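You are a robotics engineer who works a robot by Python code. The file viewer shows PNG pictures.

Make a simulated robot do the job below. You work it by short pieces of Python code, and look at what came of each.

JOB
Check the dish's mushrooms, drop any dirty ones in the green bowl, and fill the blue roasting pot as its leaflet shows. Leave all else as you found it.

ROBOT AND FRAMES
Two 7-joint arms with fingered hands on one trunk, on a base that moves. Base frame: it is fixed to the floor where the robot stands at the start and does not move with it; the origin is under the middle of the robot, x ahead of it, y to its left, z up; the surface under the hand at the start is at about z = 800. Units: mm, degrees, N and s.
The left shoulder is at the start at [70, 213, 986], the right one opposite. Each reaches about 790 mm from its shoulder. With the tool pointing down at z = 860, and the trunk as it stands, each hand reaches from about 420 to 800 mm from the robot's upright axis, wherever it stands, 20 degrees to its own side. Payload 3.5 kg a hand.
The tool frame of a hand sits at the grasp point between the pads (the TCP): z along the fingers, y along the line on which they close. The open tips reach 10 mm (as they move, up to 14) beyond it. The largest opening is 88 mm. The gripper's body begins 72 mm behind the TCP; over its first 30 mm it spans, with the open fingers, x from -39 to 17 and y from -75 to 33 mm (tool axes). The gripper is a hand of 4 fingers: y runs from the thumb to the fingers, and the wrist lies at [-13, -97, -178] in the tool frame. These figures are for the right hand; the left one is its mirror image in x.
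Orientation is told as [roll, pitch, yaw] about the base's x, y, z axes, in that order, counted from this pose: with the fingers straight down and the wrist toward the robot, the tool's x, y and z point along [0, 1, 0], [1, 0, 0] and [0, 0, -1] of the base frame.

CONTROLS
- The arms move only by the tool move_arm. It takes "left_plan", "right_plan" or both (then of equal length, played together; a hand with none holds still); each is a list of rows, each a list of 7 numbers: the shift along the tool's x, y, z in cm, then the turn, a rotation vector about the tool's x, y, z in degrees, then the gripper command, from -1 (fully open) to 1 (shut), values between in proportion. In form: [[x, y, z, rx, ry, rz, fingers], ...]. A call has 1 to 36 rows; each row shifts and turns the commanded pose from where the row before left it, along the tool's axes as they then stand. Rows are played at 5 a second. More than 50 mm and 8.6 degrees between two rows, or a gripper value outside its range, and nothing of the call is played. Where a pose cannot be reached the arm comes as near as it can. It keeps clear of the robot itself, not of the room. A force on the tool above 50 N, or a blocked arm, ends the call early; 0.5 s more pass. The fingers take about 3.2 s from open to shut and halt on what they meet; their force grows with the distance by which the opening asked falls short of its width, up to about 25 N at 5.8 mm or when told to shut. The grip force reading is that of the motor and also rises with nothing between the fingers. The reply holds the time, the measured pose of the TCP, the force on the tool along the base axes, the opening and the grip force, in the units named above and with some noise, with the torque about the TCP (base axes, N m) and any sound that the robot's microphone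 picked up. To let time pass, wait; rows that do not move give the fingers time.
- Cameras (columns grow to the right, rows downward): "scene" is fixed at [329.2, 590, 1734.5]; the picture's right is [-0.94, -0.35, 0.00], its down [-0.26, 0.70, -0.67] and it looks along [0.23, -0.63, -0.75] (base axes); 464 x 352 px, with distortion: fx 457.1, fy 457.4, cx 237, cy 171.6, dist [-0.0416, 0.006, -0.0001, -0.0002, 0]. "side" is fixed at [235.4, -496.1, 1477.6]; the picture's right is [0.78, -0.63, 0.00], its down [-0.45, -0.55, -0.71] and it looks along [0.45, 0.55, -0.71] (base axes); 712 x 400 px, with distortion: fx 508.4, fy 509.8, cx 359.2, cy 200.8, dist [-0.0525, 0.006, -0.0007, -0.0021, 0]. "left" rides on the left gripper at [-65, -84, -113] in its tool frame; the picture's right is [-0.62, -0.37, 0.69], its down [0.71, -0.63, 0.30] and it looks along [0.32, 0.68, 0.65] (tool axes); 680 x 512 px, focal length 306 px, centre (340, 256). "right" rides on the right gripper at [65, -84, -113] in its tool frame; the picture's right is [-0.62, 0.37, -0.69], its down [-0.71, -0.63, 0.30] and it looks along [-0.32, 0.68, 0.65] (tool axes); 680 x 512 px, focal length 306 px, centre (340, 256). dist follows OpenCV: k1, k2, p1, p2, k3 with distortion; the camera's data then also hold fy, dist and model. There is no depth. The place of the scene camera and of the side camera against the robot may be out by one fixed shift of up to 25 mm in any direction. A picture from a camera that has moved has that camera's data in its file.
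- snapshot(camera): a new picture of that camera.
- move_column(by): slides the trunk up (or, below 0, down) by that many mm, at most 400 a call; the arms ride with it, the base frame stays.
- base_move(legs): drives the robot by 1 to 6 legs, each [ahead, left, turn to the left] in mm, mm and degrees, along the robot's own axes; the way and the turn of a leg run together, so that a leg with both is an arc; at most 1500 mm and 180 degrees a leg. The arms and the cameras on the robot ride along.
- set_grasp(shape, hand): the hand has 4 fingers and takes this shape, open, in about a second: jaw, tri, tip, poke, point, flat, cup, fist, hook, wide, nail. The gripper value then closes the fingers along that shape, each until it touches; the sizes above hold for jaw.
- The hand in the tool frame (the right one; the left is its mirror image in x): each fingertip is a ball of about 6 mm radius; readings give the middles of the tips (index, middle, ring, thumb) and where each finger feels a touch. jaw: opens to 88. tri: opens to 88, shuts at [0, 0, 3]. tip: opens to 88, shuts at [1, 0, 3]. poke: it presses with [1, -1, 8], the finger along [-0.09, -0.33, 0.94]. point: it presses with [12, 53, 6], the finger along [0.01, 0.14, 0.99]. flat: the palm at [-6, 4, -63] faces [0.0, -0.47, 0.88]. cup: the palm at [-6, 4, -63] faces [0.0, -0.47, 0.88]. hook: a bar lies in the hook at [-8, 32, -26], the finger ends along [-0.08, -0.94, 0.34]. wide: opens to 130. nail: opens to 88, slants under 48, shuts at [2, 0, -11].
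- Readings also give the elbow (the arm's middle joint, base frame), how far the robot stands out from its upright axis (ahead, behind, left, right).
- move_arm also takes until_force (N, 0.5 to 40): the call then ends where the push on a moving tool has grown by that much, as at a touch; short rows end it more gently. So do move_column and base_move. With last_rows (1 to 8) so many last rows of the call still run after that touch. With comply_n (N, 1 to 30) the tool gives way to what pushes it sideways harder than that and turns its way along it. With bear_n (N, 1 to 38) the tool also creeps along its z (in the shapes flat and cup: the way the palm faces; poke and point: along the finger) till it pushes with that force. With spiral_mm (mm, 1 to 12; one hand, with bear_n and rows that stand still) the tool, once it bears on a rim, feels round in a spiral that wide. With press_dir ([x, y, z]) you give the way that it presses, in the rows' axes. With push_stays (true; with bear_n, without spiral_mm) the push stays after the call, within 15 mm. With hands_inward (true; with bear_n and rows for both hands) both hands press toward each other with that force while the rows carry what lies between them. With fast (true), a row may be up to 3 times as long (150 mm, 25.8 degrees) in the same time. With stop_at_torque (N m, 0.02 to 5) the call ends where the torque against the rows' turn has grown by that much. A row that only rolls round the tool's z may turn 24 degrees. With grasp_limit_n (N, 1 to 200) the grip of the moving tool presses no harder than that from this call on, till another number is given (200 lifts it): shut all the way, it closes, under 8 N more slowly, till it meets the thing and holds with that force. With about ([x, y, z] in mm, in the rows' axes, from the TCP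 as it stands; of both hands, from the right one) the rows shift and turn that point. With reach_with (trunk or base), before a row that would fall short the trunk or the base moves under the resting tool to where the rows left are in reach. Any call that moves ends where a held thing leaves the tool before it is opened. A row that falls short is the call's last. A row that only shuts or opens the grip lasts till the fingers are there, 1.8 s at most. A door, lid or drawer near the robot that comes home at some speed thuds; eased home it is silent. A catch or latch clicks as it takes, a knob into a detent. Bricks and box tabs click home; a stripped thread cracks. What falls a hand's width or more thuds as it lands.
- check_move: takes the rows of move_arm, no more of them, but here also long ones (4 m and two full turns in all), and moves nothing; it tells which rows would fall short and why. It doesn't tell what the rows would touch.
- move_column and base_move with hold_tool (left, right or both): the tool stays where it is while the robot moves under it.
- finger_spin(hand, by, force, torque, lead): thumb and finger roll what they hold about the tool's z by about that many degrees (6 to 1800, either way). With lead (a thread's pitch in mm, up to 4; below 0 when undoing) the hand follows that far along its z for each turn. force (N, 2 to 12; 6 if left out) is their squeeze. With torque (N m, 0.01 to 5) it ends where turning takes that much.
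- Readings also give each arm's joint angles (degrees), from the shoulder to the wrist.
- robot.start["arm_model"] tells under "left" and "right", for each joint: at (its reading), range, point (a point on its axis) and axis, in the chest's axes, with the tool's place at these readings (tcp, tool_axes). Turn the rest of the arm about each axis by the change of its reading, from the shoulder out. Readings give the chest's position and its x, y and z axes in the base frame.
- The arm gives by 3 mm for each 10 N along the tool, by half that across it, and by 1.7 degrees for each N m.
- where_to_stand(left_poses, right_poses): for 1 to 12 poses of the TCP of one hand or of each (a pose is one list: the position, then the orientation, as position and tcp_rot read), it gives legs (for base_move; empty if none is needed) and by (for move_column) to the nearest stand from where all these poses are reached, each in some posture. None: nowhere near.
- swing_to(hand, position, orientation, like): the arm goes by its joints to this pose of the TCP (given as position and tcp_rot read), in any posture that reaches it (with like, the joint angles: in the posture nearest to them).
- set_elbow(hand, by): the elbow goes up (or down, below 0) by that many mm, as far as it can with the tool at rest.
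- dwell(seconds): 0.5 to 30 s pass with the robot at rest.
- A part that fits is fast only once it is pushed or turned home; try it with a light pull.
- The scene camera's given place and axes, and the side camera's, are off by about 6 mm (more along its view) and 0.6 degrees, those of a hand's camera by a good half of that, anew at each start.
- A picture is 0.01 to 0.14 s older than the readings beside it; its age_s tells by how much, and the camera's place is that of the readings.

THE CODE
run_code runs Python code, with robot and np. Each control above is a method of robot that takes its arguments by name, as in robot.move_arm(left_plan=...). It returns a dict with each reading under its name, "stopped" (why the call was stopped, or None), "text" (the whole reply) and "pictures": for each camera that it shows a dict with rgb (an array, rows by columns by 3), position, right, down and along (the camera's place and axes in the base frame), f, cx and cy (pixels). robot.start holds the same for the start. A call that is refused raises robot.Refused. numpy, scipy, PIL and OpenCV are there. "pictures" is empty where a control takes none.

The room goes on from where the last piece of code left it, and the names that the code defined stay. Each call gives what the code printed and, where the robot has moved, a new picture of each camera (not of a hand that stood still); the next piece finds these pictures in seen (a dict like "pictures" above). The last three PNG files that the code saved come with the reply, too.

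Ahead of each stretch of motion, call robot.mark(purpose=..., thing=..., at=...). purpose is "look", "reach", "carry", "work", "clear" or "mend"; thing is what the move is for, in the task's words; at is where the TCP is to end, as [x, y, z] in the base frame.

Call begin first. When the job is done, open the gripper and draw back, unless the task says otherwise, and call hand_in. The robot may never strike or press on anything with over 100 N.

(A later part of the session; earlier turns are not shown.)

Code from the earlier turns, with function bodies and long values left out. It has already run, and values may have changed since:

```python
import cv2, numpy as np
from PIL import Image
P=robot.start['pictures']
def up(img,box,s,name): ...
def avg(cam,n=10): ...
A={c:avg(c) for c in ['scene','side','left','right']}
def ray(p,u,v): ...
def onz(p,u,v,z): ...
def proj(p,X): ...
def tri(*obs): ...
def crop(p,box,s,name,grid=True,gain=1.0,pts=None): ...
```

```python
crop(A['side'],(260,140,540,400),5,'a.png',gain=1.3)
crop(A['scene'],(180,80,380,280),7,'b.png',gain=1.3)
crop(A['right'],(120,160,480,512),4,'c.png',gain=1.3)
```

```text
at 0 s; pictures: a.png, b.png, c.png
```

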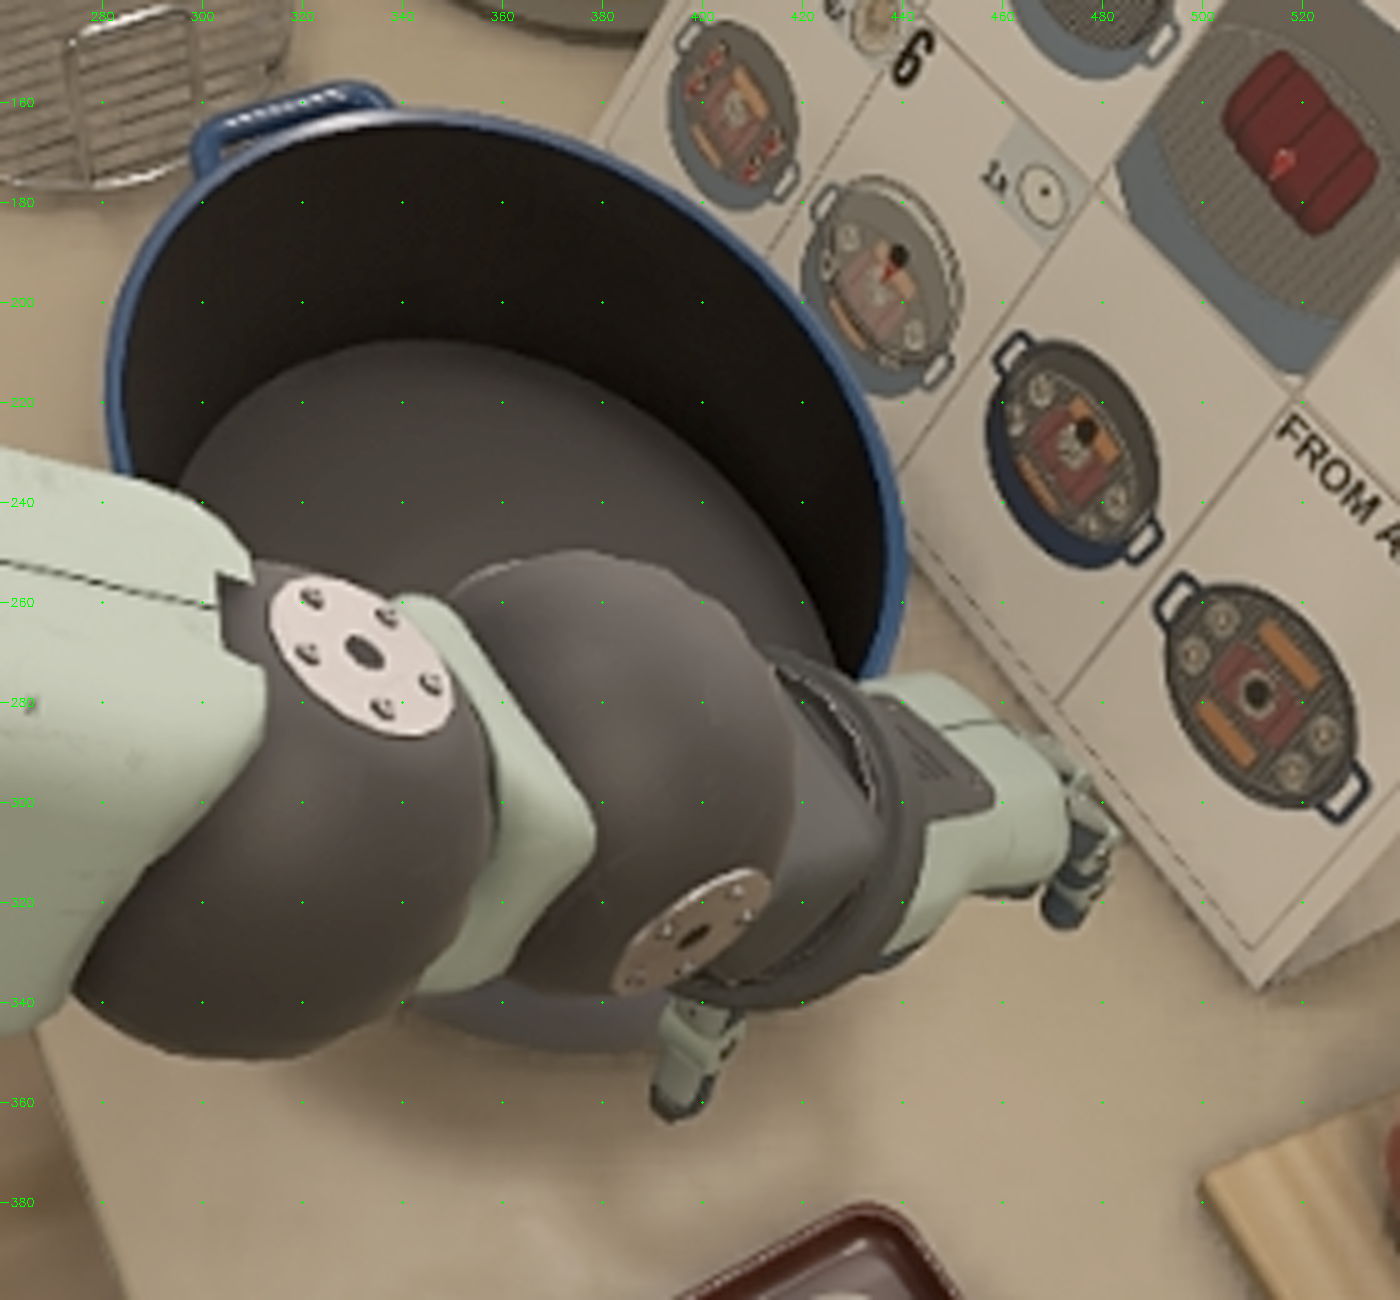

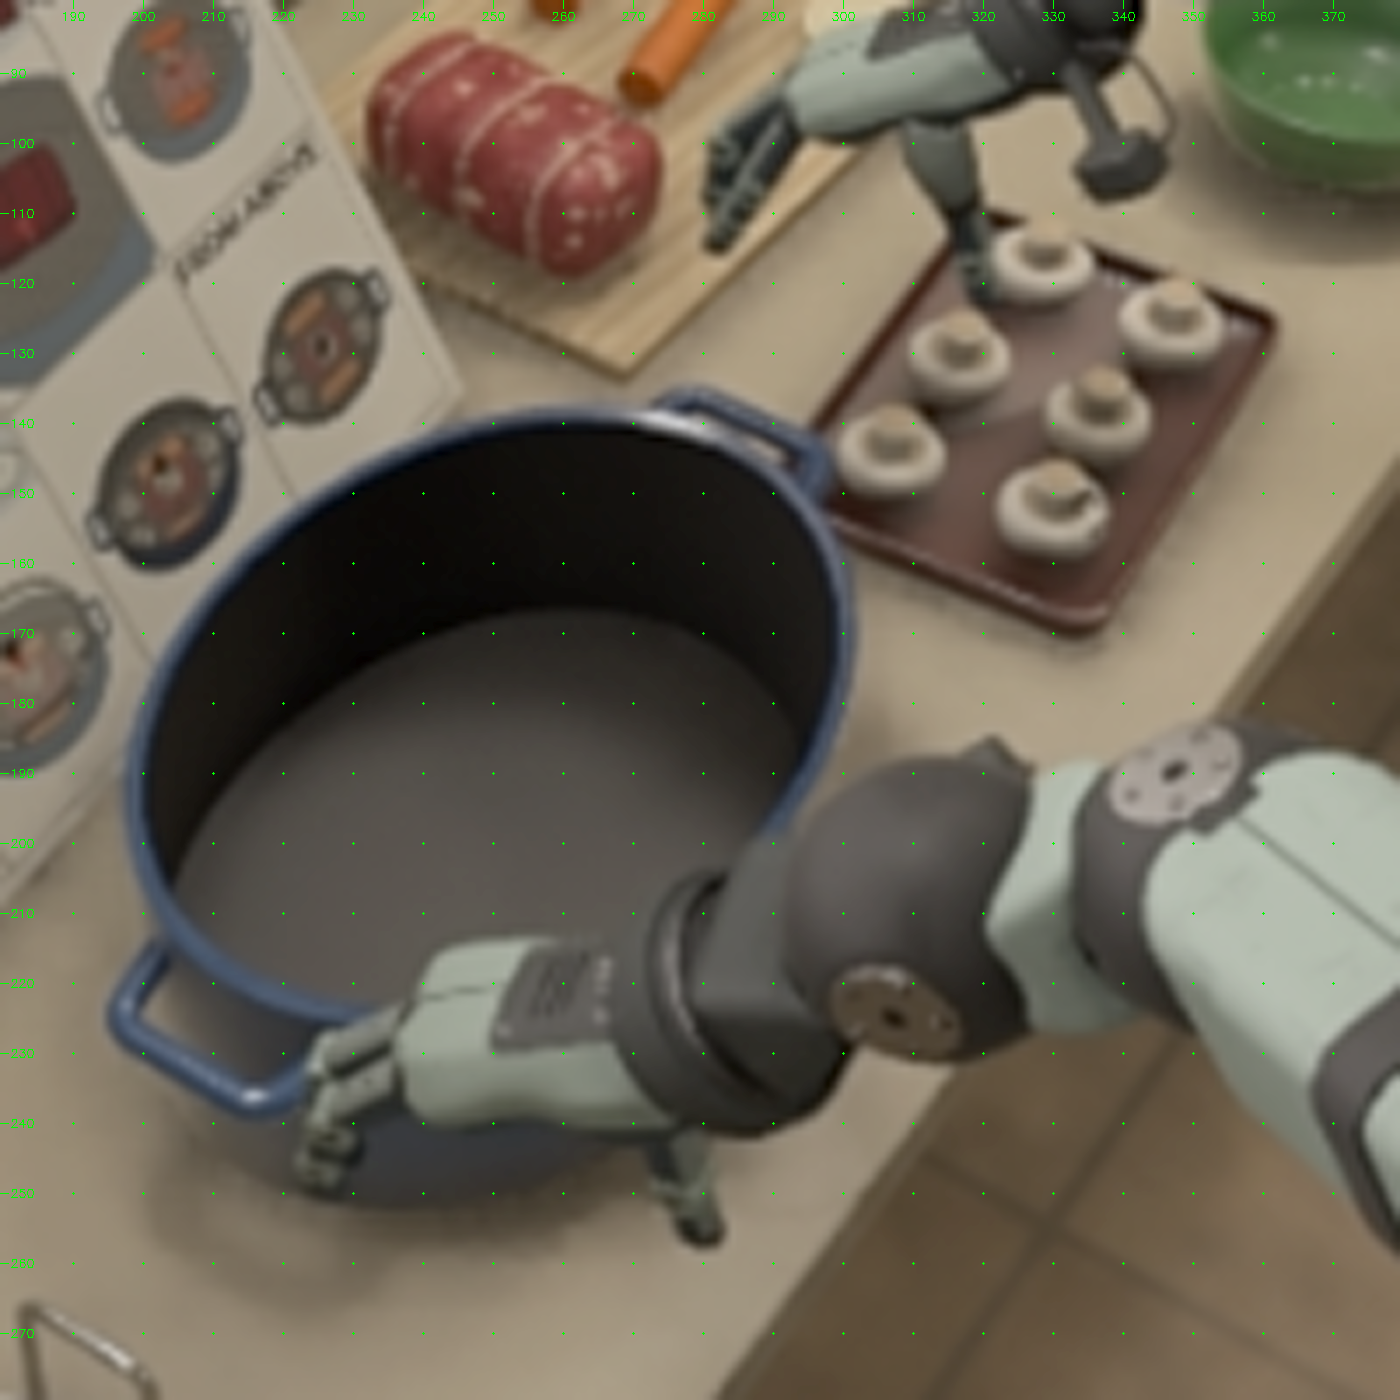

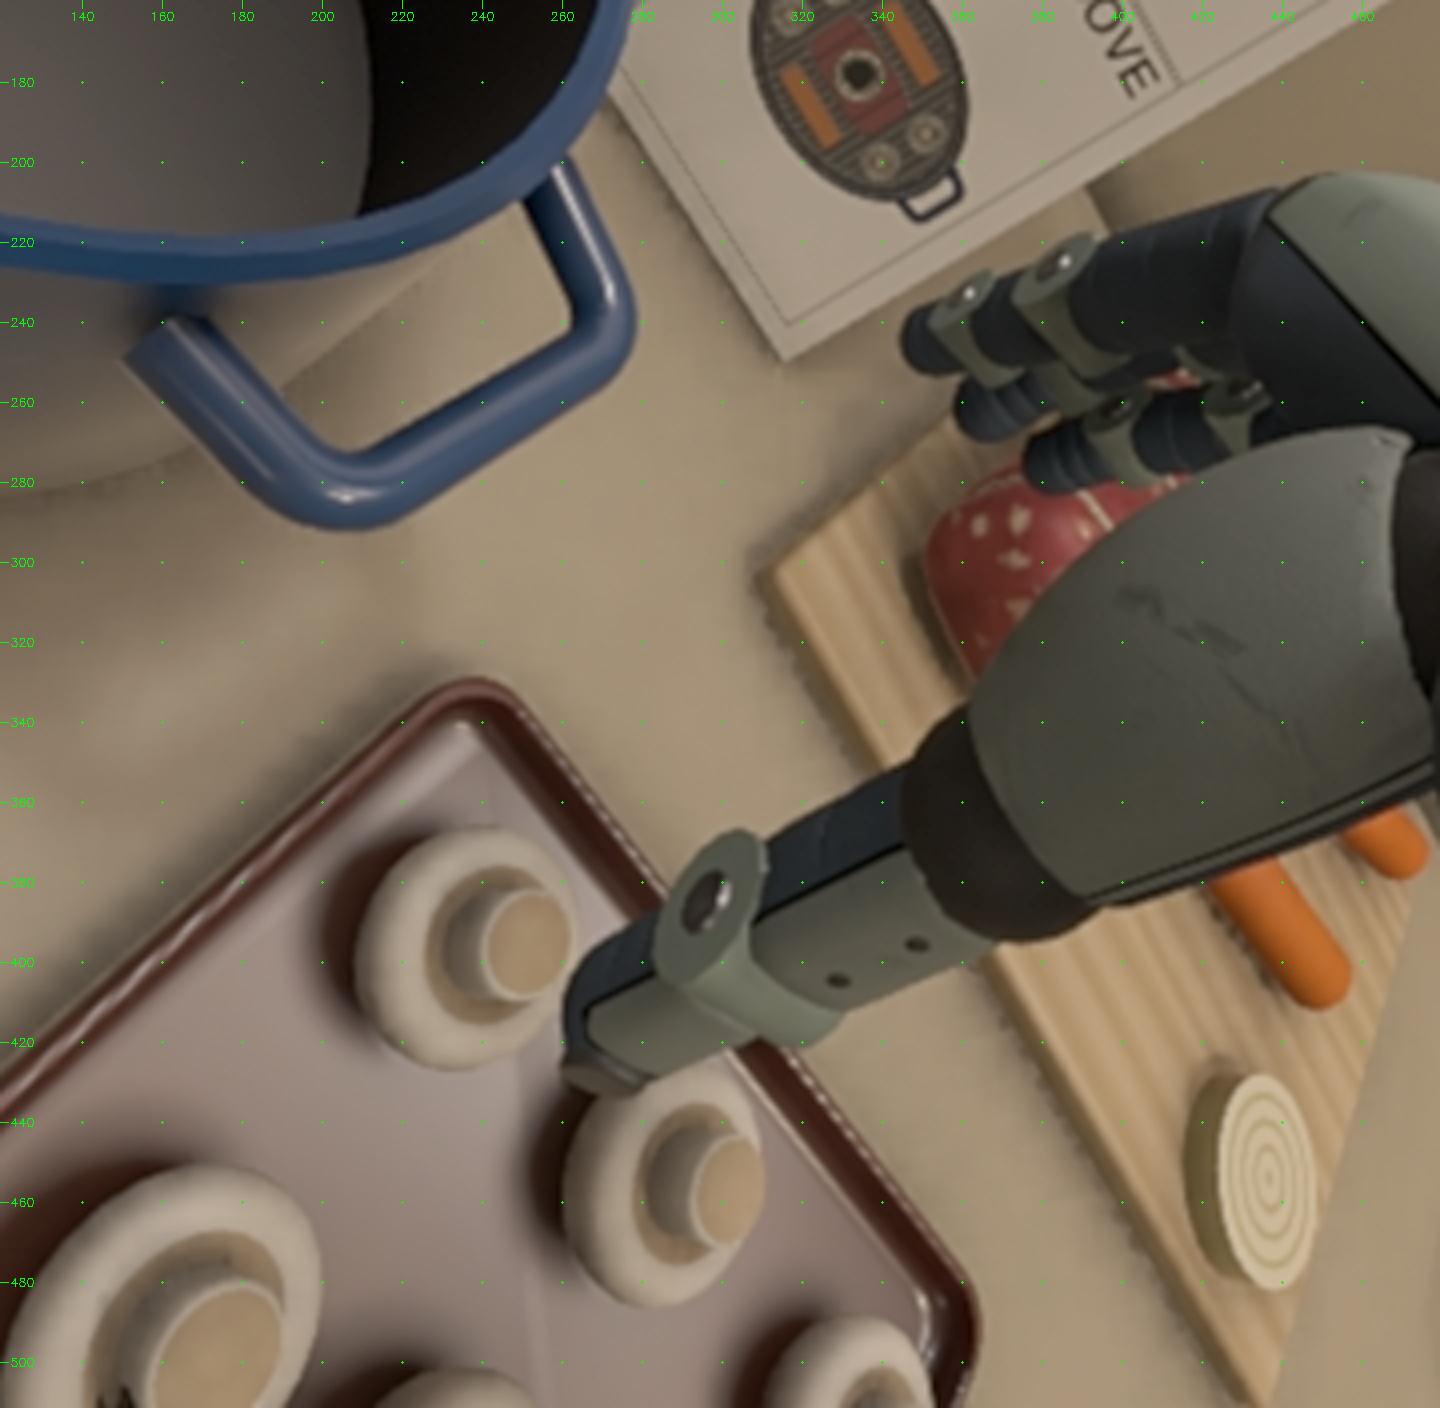

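```python
from scipy.optimize import least_squares
from scipy.spatial.transform import Rotation as Rot
R0=np.array([[0,1,0],[1,0,0],[0,0,-1.]]).T
def Rof(rpy): return Rot.from_euler('xyz',rpy,degrees=True).as_matrix()@R0
def rpyof(R): return Rot.from_matrix(R@R0.T).as_euler('xyz',degrees=True)
def tips(r,h): return np.array(r[h+'_position'])+np.array(r[h+'_fingertips'])@Rof(r[h+'_tcp_rot']).T
TR=tips(robot.start,'right');TL=tips(robot.start,'left')
for c in A: print(c,proj(A[c],TR).round(1).tolist(),proj(A[c],TL).round(1).tolist())
obs={
'lTL':dict(side=(457,29.7),scene=(84.5,134.7)),
'lTR':dict(side=(653.6,176.6),scene=(199.2,42.8),right=(563,102)),
'lBR':dict(side=(511.3,337.6),scene=(245.7,135),right=(315.8,249.7)),
'fa_knob':dict(side=(510.7,278.3),scene=(225.6,128.8),right=(334.2,177.8)),
'p7_knob':dict(side=(476.6,225.6),scene=(202.4,145.9),right=(296.2,86.7)),
'cross':dict(side=(518.8,218.5),scene=(202.6,116.5),right=(369.5,98.8)),
'cross56':dict(side=(443.3,141.8),scene=(155.2,163),left=(368.7,5)),
'mushicon':dict(side=(435,143.4),scene=(154.2,172.3),left=(368,27.7)),
'knob':dict(side=(370.7,86.5),scene=(63,268),left=(263,199.3)),
'knobbase':dict(side=(370.6,96.3),left=(275,204.5)),
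'hLfar':dict(scene=(197.3,224.3),left=(381,166),side=(331.5,158.5)),
'hLnear':dict(scene=(215.5,236.6),left=(399.5,205.7),side=(300.5,166.5)),
'hRfar':dict(scene=(279,136.6),right=(270.5,241.5)),
'hRnear':dict(scene=(297,145.2),right=(206,283)),
'board':dict(scene=(268.6,131.5),right=(313,302.5),side=(500.7,375.8)),
'm0':dict(scene=(307,139.6),right=(251,395.7)),
'm1':dict(scene=(317,126),right=(301.5,457)),
'm3':dict(scene=(330.3,147.6),right=(173,498)),
'rkn':dict(scene=(200.6,276),side=(273.3,147.3),left=(340.5,286.5)),
'rknb':dict(scene=(202.3,292.5),side=(276.3,176.7),left=(386,303)),
'rkf':dict(scene=(183.3,266),side=(297,141)),
}
known=[('side',TR[3],(395,358.7)),('side',TR[2],(472,321)),('side',TL[3],(201.5,155.7)),('side',TL[0],(258.3,132)),
('scene',TR[0],(282,113.5)),('scene',TR[3],(320,120.5)),('scene',TL[3],(280,255)),
('right',TR[0],(353,245)),('right',TR[1],(366.5,261.5)),('right',TR[2],(383.5,274.5)),
('left',TL[0],(323.5,246)),('left',TL[1],(310,263)),('left',TL[2],(291,276))]
cams=['scene','side','left','right']
def adj(p,d):
    q=dict(p);R=Rot.from_rotvec(np.radians(d[3:])).as_matrix()
    q['position']=np.array(p['position'])+d[:3]
    for k in('right','down','along'): q[k]=R@np.array(p[k])
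    return q
names=list(obs)
X0=np.array([tri(*[(A[c],*uv) for c,uv in obs[n].items()])[0] for n in names])
def res(x):
    sh=x[24:27];C={}
    r=list(sh/15)
    for i,c in enumerate(cams):
        d=x[6*i:6*i+6].copy()
        r+=list(d[:3]/(6 if i<2 else 2.5))+list(d[3:]/(.5 if i<2 else .3))
        if i<2:d[:3]+=sh
        C[c]=adj(A[c],d)
    X=x[27:].reshape(-1,3)
    for n,Xi in zip(names,X):
        for c,uv in obs[n].items(): r+=list((proj(C[c],Xi)[0]-uv)/(.6 if c in('scene','side') else 1.))
    for c,Xi,uv in known: r+=list((proj(C[c],Xi)[0]-uv)/(1.2 if c in('scene','side') else 3))
    res.C=C
    return np.array(r)
s=least_squares(res,np.r_[np.zeros(27),X0.ravel()],loss='soft_l1')
res(s.x);C=res.C
print(s.x[:24].reshape(4,6).round(2),s.x[24:27].round(1),s.cost)
for n in names: print(n,tri(*[(C[c],*uv) for c,uv in obs[n].items()]))
for c,Xi,uv in known: print(c,(proj(C[c],Xi)[0]-uv).round(1))
```

```text
scene [[286.7, 113.5], [287.9, 110.7], [289.6, 106.5], [325.0, 121.0]] [[238.2, 237.9], [234.6, 243.5], [232.1, 248.8], [285.0, 254.5]]
side [[441.3, 316.6], [449.9, 324.8], [458.7, 331.8], [381.1, 369.0]] [[247.4, 139.2], [244.5, 134.9], [239.5, 129.4], [189.5, 162.3]]
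left [[1336.8, -926.8], [1413.7, -1012.3], [1547.9, -1183.0], [9749.9, -7590.8]] [[330.8, 245.1], [317.1, 259.4], [300.6, 274.5], [406.4, 402.3]]
right [[349.6, 244.3], [361.7, 260.8], [378.6, 275.5], [269.5, 411.2]] [[-3071.9, -3907.8], [-3586.5, -4549.7], [-5776.0, -7278.2], [2173.6, 1818.4]]
[[ 1.75 -2.47  0.92 -0.17  0.01 -0.01]
 [-3.86  2.31 -1.63  0.08  0.13  0.11]
 [ 4.1  -1.75 -5.6  -0.05  0.03  0.44]
 [-1.47  1.44 -1.82 -0.1   0.08  0.03]] [-12.9  -0.8  -4.3] 18.492336973555858
lTL (array([ 864.1,   38.1, 1064.9]), [0.2, 0.2])
lTR (array([ 776.2, -370.4, 1064.1]), [0.3, 0.3, 0.2])
lBR (array([ 630.4, -338. ,  805.7]), [0.2, 0.3, 0.5])
fa_knob (array([ 672.8, -286.9,  861.2]), [0.2, 0.2, 0.3])
p7_knob (array([ 701.4, -190.6,  874.5]), [0.3, 0.4, 0.2])
cross (array([ 721.1, -246.9,  924.6]), [0.8, 0.6, 0.6])
cross56 (array([761.6, -50.3, 926.4]), [0.3, 0.2, 0.2])
mushicon (array([758.5, -34.2, 913.4]), [0.8, 1.8, 1.2])
knob (array([846.5, 244. , 856.6]), [0.5, 0.4, 0.8])
knobbase (array([842.9, 240.5, 834.4]), [0.1, 0.1])
hLfar (array([604.3,  63.1, 897.7]), [1.2, 1.7, 0.8])
hLnear (array([552.3,  78.2, 897.7]), [1.9, 1.5, 1.5])
hRfar (array([ 515.9, -272.5,  897.4]), [0.9, 0.9])
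hRnear (array([ 464.2, -261.1,  894.4]), [1.6, 1.6])
board (array([ 569.5, -368.1,  811.8]), [1.2, 1.2, 0.4])
m0 (array([ 451.6, -349. ,  837.1]), [0.4, 0.4])
m1 (array([ 438.7, -413.1,  838.3]), [0.0, 0.0])
m3 (array([ 383. , -338.8,  839.2]), [0.4, 0.4])
rkn (array([551.1, 170.3, 883. ]), [0.3, 0.5, 0.5])
rknb (array([549.9, 171.1, 810.9]), [1.3, 1.3, 0.3])
rkf (array([595.8, 159.9, 880.8]), [0.7, 0.7])
side [ 0.3 -0.4]
side [-0.1  0.8]
side [-0.7 -0.5]
side [-0.2  0.5]
scene [-0.1  0.2]
scene [0.1 0.7]
scene [-1.4 -0.4]
right [ 1.1 -1.7]
right [-0.5 -1.8]
right [-0.8  0. ]
left [1.7 0.6]
left [ 1.2 -1.9]
left [3.3 0.6]
at 0 s; pictures: none, as the robot has not moved
```

```python
DC={c:s.x[6*i:6*i+6]+(np.r_[s.x[24:27],0,0,0] if i<2 else 0) for i,c in enumerate(cams)}
for c in ['left','right']: print(A[c]['position'],A[c]['along'],C[c]['position'])
def ortho(p,x0,x1,y0,y1,z,s=2,name=None,gain=1.2,step=50,pts=None):
    # image up = +x, image left = +y
    xs=np.arange(x1,x0,-1/s);ys=np.arange(y1,y0,-1/s)
    G=np.stack(list(np.meshgrid(xs,ys,indexing='ij'))+[np.full((len(xs),len(ys)),z)],-1).reshape(-1,3)
    D=G-np.array(p['position']);zc=D@np.array(p['along']);a=D@np.array(p['right'])/zc;b=D@np.array(p['down'])/zc
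    k=np.array(p.get('dist',np.zeros(5)));r2=a*a+b*b;f=1+k[0]*r2+k[1]*r2*r2
    u=p['f']*(a*f+2*k[2]*a*b+k[3]*(r2+2*a*a))+p['cx'];v=p.get('fy',p['f'])*(b*f+k[2]*(r2+2*b*b)+2*k[3]*a*b)+p['cy']
    u[zc<1]=-10
    im=cv2.remap(p['rgb'],u.reshape(len(xs),-1).astype(np.float32),v.reshape(len(xs),-1).astype(np.float32),cv2.INTER_CUBIC)
    im=np.ascontiguousarray((255*(im/255.)**(1/gain)).astype(np.uint8))
    for x in range(int(np.ceil(x0/step))*step,int(x1),step):
        cv2.putText(im,str(x),(2,int((x1-x)*s)+4),0,.4,(0,255,0),1)
        for y in range(int(np.ceil(y0/step))*step,int(y1),step): cv2.circle(im,(int((y1-y)*s),int((x1-x)*s)),1,(0,255,0),-1)
    for y in range(int(np.ceil(y0/step))*step,int(y1),step): cv2.putText(im,str(y),(int((y1-y)*s)-14,12),0,.4,(0,255,0),1)
    if pts is not None:
        for q in pts: cv2.circle(im,(int((y1-q[1])*s),int((x1-q[0])*s)),2,(255,0,255),-1)
    if name: Image.fromarray(im).save(name)
    return im
def ell(e,n=360):
    cx,cy,z,a,b,th=e;t=np.linspace(0,2*np.pi,n,endpoint=False);th=np.radians(th)
    # th: yaw of the short axis from +x ; a long, b short
    x=b*np.cos(t);y=a*np.sin(t)
    return np.stack([cx+x*np.cos(th)-y*np.sin(th),cy+x*np.sin(th)+y*np.cos(th),np.full(n,z)],1)
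def fitell(data,e0,fixz=False):
    def r(e):
        out=[]
        for p,uvs in data:
            for u,v in uvs:
                X=onz(p,u,v,e[2]);d=X[:2]-e[:2];th=np.radians(e[5])
                x=d[0]*np.cos(th)+d[1]*np.sin(th);y=-d[0]*np.sin(th)+d[1]*np.cos(th)
                f=np.hypot(x/e[4],y/e[3]);g=np.hypot(x/e[4]**2,y/e[3]**2)/f
                out.append((f-1)/g)
        if fixz: out.append((e[2]-e0[2])*100)
        return out
    q=least_squares(r,e0);return q.x.round(1),np.round(q.fun,1)
sc=lambda l:[(180+x/7-.5,80+y/7-.5) for x,y in l]
sd=lambda l:[(260+x/5-.5,140+y/5-.5) for x,y in l]
pot,f=fitell([(C['scene'],sc([(137,790),(160,670),(240,560),(360,470),(500,420),(600,413),(720,437),(810,510),(846,620),(825,730),(780,820),(160,895),(230,975),(330,1008)])),
 (C['side'],sd([(125,465),(114,370),(135,275),(200,190),(300,133),(400,117),(520,130),(650,178),(780,280),(860,400),(897,530),(880,660)])),
 (C['right'],[(120,216),(160,221),(200,220),(230,211),(255,195),(270,172)])],[535,-100,915,155,115,-15])
print(pot,f)
sc2=lambda l:[(0+x/6-.5,210+y/6-.5) for x,y in l]
sd2=lambda l:[(200+x/6-.5,55+y/6-.5) for x,y in l]
lf=lambda l:[(230+x/4-.5,130+y/4-.5) for x,y in l]
rack,f=fitell([(C['scene'],sc2([(606,840),(622,775),(665,688),(730,595),(845,494),(960,437),(1050,421),(1150,440),(1240,520),(1263,620),(1245,740),(1205,840)])),
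 (C['side'],sd2([(126,490),(150,590),(215,660),(330,722),(480,733),(560,714),(708,520),(690,440),(620,355),(520,300),(420,280),(160,385)])),
 (C['left'],lf([(628,700),(620,620),(575,540),(610,810),(570,910),(535,965),(205,645),(260,1141),(330,1132)]))],[600,300,811,140,100,-13])
print(rack,f)
lid,f=fitell([(C['scene'],sc2([(23,600),(45,480),(130,340),(270,210),(420,135),(580,107),(700,135),(765,220),(770,310),(720,450),(600,600),(450,710),(220,771),(80,730)])),
 (C['side'],sd2([(720,260),(745,180),(830,115),(960,88),(1100,110),(1220,170),(1300,240),(745,360),(830,450),(950,520),(1100,549)])),
 (C['left'],lf([(385,52),(440,75),(462,150),(450,230),(415,320),(370,400),(300,85),(220,155)]))],[845,242,812,160,120,-13])
print(lid,f)
ortho(C['scene'],300,1000,-750,450,803,1.2,'a.png')
crop(C['scene'],(0,100,340,352),4,'b.png',pts=np.r_[ell(pot,60),ell(rack,60),ell(lid,60)])
crop(C['left'],(200,0,680,450),3,'c.png',pts=np.r_[ell(pot,120),ell(rack,60),ell(lid,60)])
```

```text
[ 366.9   56.2 1090.1] [ 0.6826  0.3231 -0.6555] [ 370.99744934   54.44662364 1084.50221501]
[ 387.5 -243.  1065.6] [ 0.6824 -0.3247 -0.6549] [ 386.03329714 -241.56069546 1063.77678282]
[535.  -97.8 911.6 147.6 107.8 -14.5] [-2.   0.1 -0.5 -0.5 -1.1 -1.8  0.2  0.4  0.  -0.7  0.9 -1.   1.  -0.5
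 -1.3 -0.2  0.8  0.3  0.5 -0.2 -0.1  1.6  1.4  0.6  0.5  0.3  0.   0.
  0.3  0.   0.5  0.5]
[604.  289.3 811.6 134.   97.7 -13.6] [-1.4 -0.5 -1.  -0.   0.1  0.3 -0.1 -0.8  0.4 -0.5 -1.3 -0.7 -0.5  1.3
  0.6  1.8  0.3 -0.  -0.4  0.7  1.   1.2  0.8 -0.7 -0.4  0.4  0.2 -0.7
 -0.3 -0.5 -0.5  0.3  0.8]
[849.6 244.4 807.7 154.6 114.2 -18.1] [-3.  -0.2  2.3  4.7  2.8  0.2 -0.  -1.6 -2.4 -1.9 -1.  -0.1 -2.9 -3.4
  0.2  2.3  3.   3.8  1.4 -1.8 -1.6 -0.3 -2.5 -0.8 -0.6  0.3 -1.  -0.3
  1.6  3.5  5.8 -0.9 -5.4]
at 0 s; pictures: a.png, b.png, c.png
```

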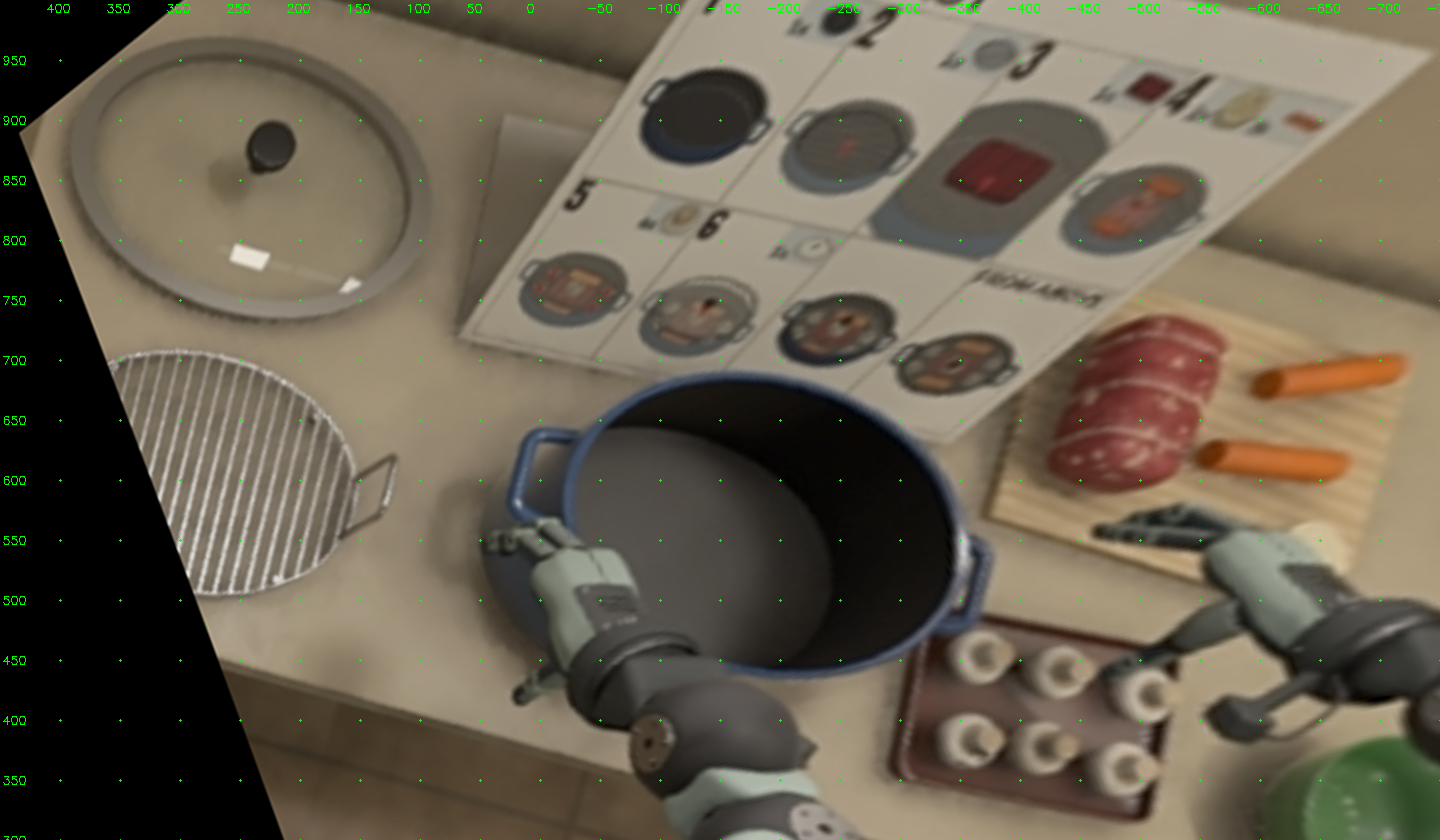

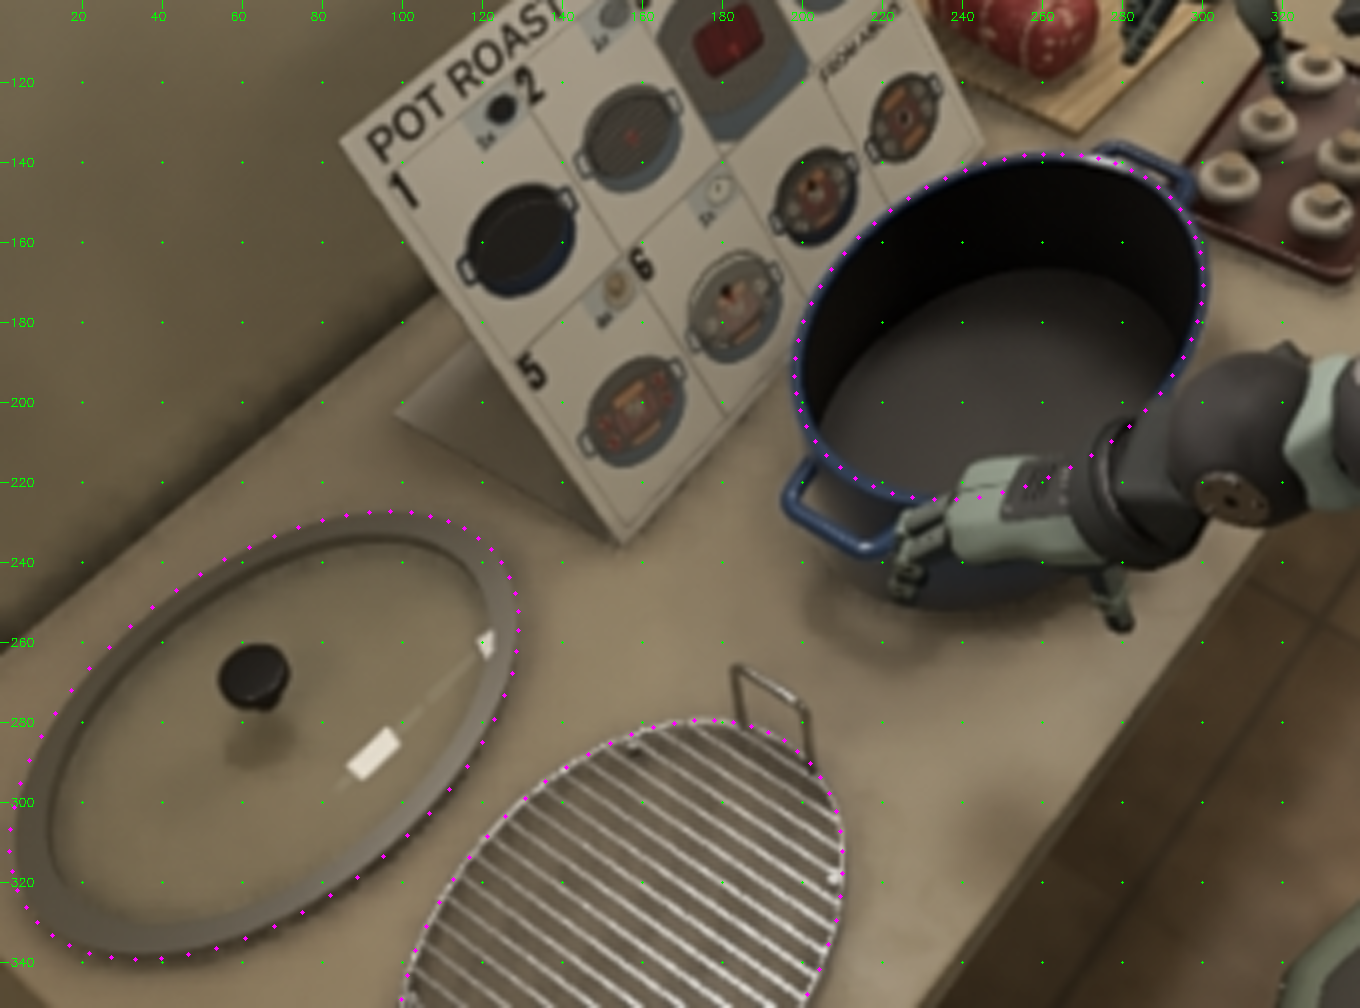

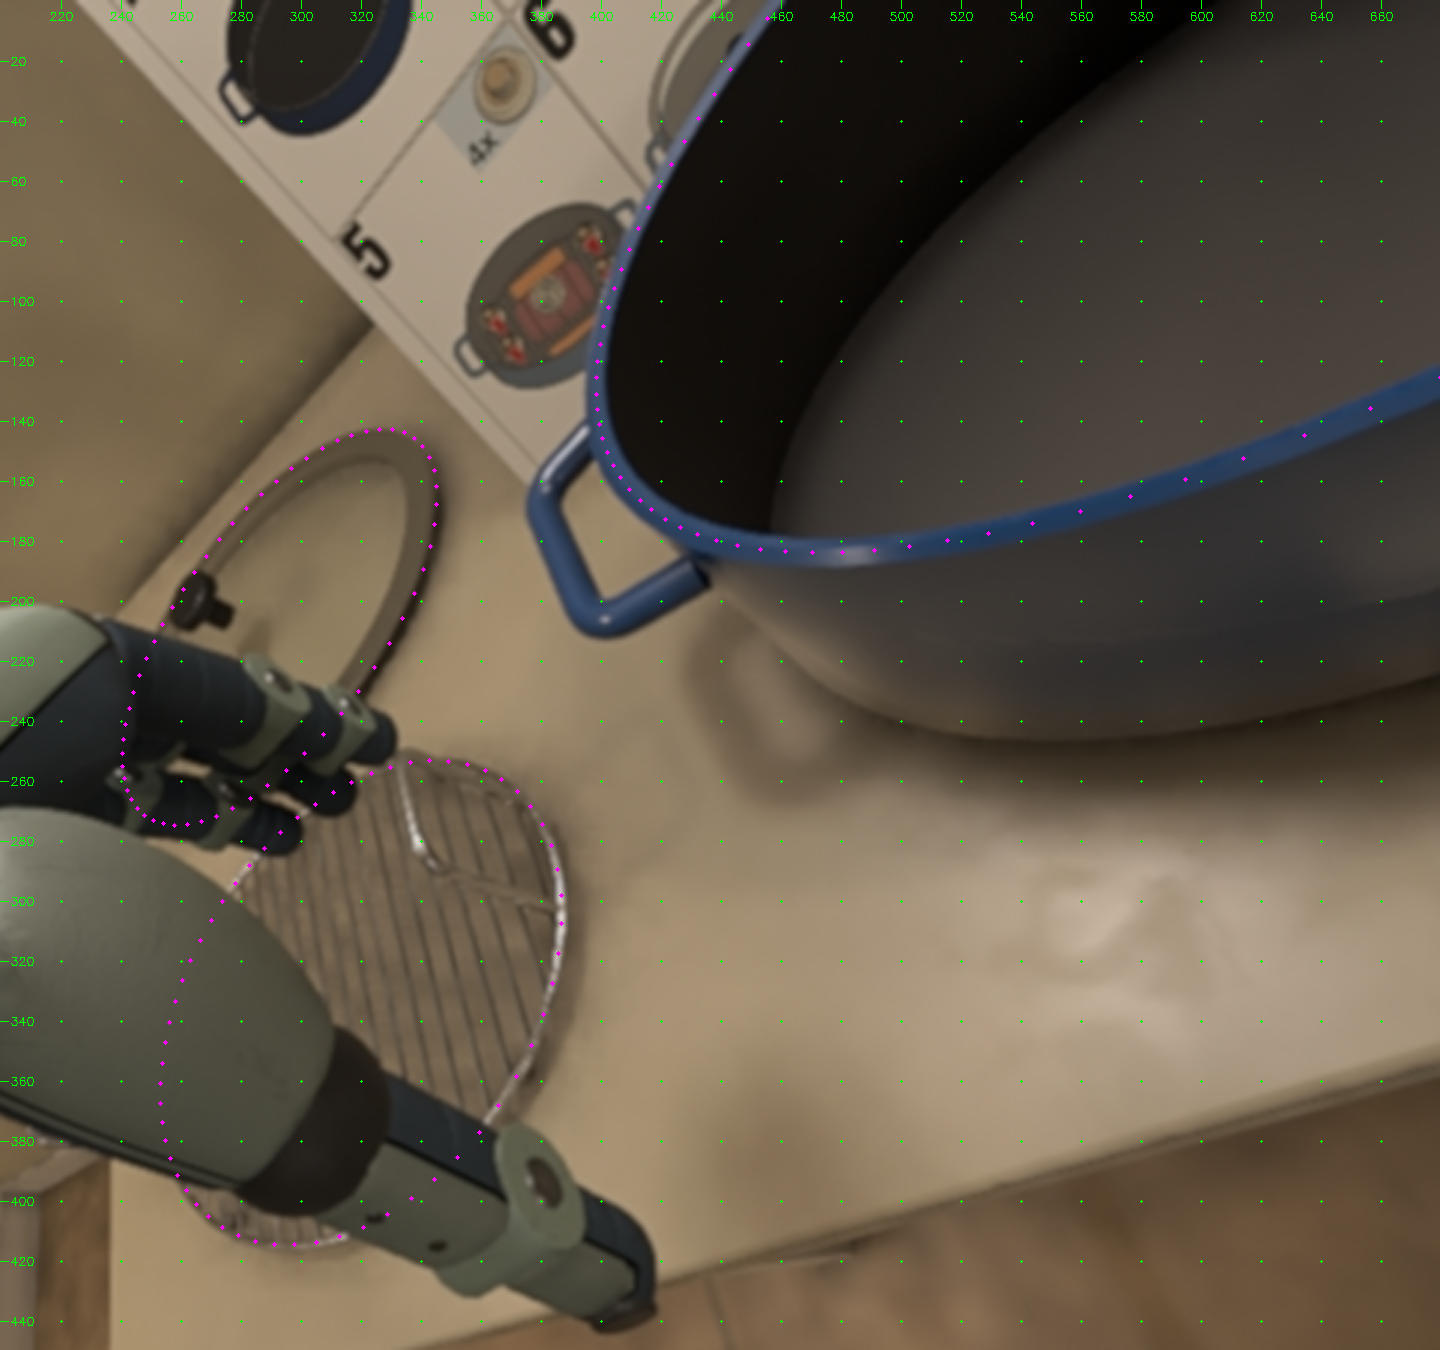

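```python
PT={n:tri(*[(C[c],*uv) for c,uv in obs[n].items()])[0] for n in names}
L=np.array([PT[n] for n in ['lTL','lTR','lBR','fa_knob','p7_knob','cross','cross56']])
cL=L.mean(0);nL=np.linalg.svd(L-cL)[2][2]
ex=PT['lTR']-PT['lTL'];ex-=nL*(ex@nL);ex/=np.linalg.norm(ex);ey=np.cross(nL,ex);ey*=-np.sign(ey[2])
def plane(p,c,w,h,s,gain=1.4):
    a,b=np.meshgrid(np.arange(-w/2,w/2,1/s),np.arange(-h/2,h/2,1/s))
    G=c+a[...,None]*ex+b[...,None]*ey
    D=G-np.array(p['position']);zc=D@np.array(p['along']);a=D@np.array(p['right'])/zc;b=D@np.array(p['down'])/zc
    k=np.array(p.get('dist',np.zeros(5)));r2=a*a+b*b;f=1+k[0]*r2+k[1]*r2*r2
    u=p['f']*(a*f+2*k[2]*a*b+k[3]*(r2+2*a*a))+p['cx'];v=p.get('fy',p['f'])*(b*f+k[2]*(r2+2*b*b)+2*k[3]*a*b)+p['cy']
    im=cv2.remap(p['rgb'],u.astype(np.float32),v.astype(np.float32),cv2.INTER_LANCZOS4)
    return (255*(im/255.)**(1/gain)).astype(np.uint8)
Image.fromarray(plane(C['right'],PT['fa_knob'],110,80,10)).save('a.png')
Image.fromarray(plane(C['side'],(PT['lTL']+PT['lBR'])/2,440,320,3.4,1.2)).save('b.png')
Image.fromarray(plane(C['right'],PT['cross']+ex*10,220,250,5)).save('c.png')
fl,f=fitell([(C['scene'],sc([(178,885),(240,790),(330,700),(450,632),(570,607),(680,627),(760,680),(800,740)])),
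 (C['side'],sd([(180,480),(220,410),(300,362),(420,338),(560,362),(680,430),(770,525),(835,660)])),
 (C['right'],[(209,212),(212,190),(210,162)]),(C['left'],[(457,172),(463,145),(490,102),(540,52),(600,7)])],[535,-98,805,145,105,-14.5])
print(fl,f)
print('leaflet BL',onz(C['scene'],155.3,235.5,800), 'rack far handle',onz(C['side'],236.3,79,882),onz(C['side'],255.5,74.7,882),onz(C['side'],260.8,101,811.5))
print('table edge',[onz(C['left'],u,v,800).round() for u,v in [(238,477),(440,421),(678,356)]],[onz(C['side'],u,v,800).round() for u,v in [(205,165),(285,399)]],[onz(C['scene'],u,v,800).round() for u,v in [(283,279),(378,146)]])
```

```text
[534.1 -96.8 805.7 147.  105.4 -14.8] [-1.3 -3.8 -2.6 -0.4  1.  -0.3 -0.5  0.3 -0.9  2.  -0.6 -0.2  2.5  3.4
  2.9  1.4  0.1  0.3  1.1 -2.6  0.2  0.5 -0.8 -1.6]
leaflet BL [720.74067141  66.38411072 800.        ] rack far handle [614.08839498 420.99600447 882.        ] [655.32181289 409.59367491 882.        ] [658.59042    411.25529374 811.5       ]
table edge [array([522., 517., 800.]), array([430., 192., 800.]), array([384.,  30., 800.])] [array([461., 303., 800.]), array([ 323., -203.,  800.])] [array([395.,  72., 800.]), array([ 257., -434.,  800.])]
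at 0 s; pictures: a.png, b.png, c.png
```

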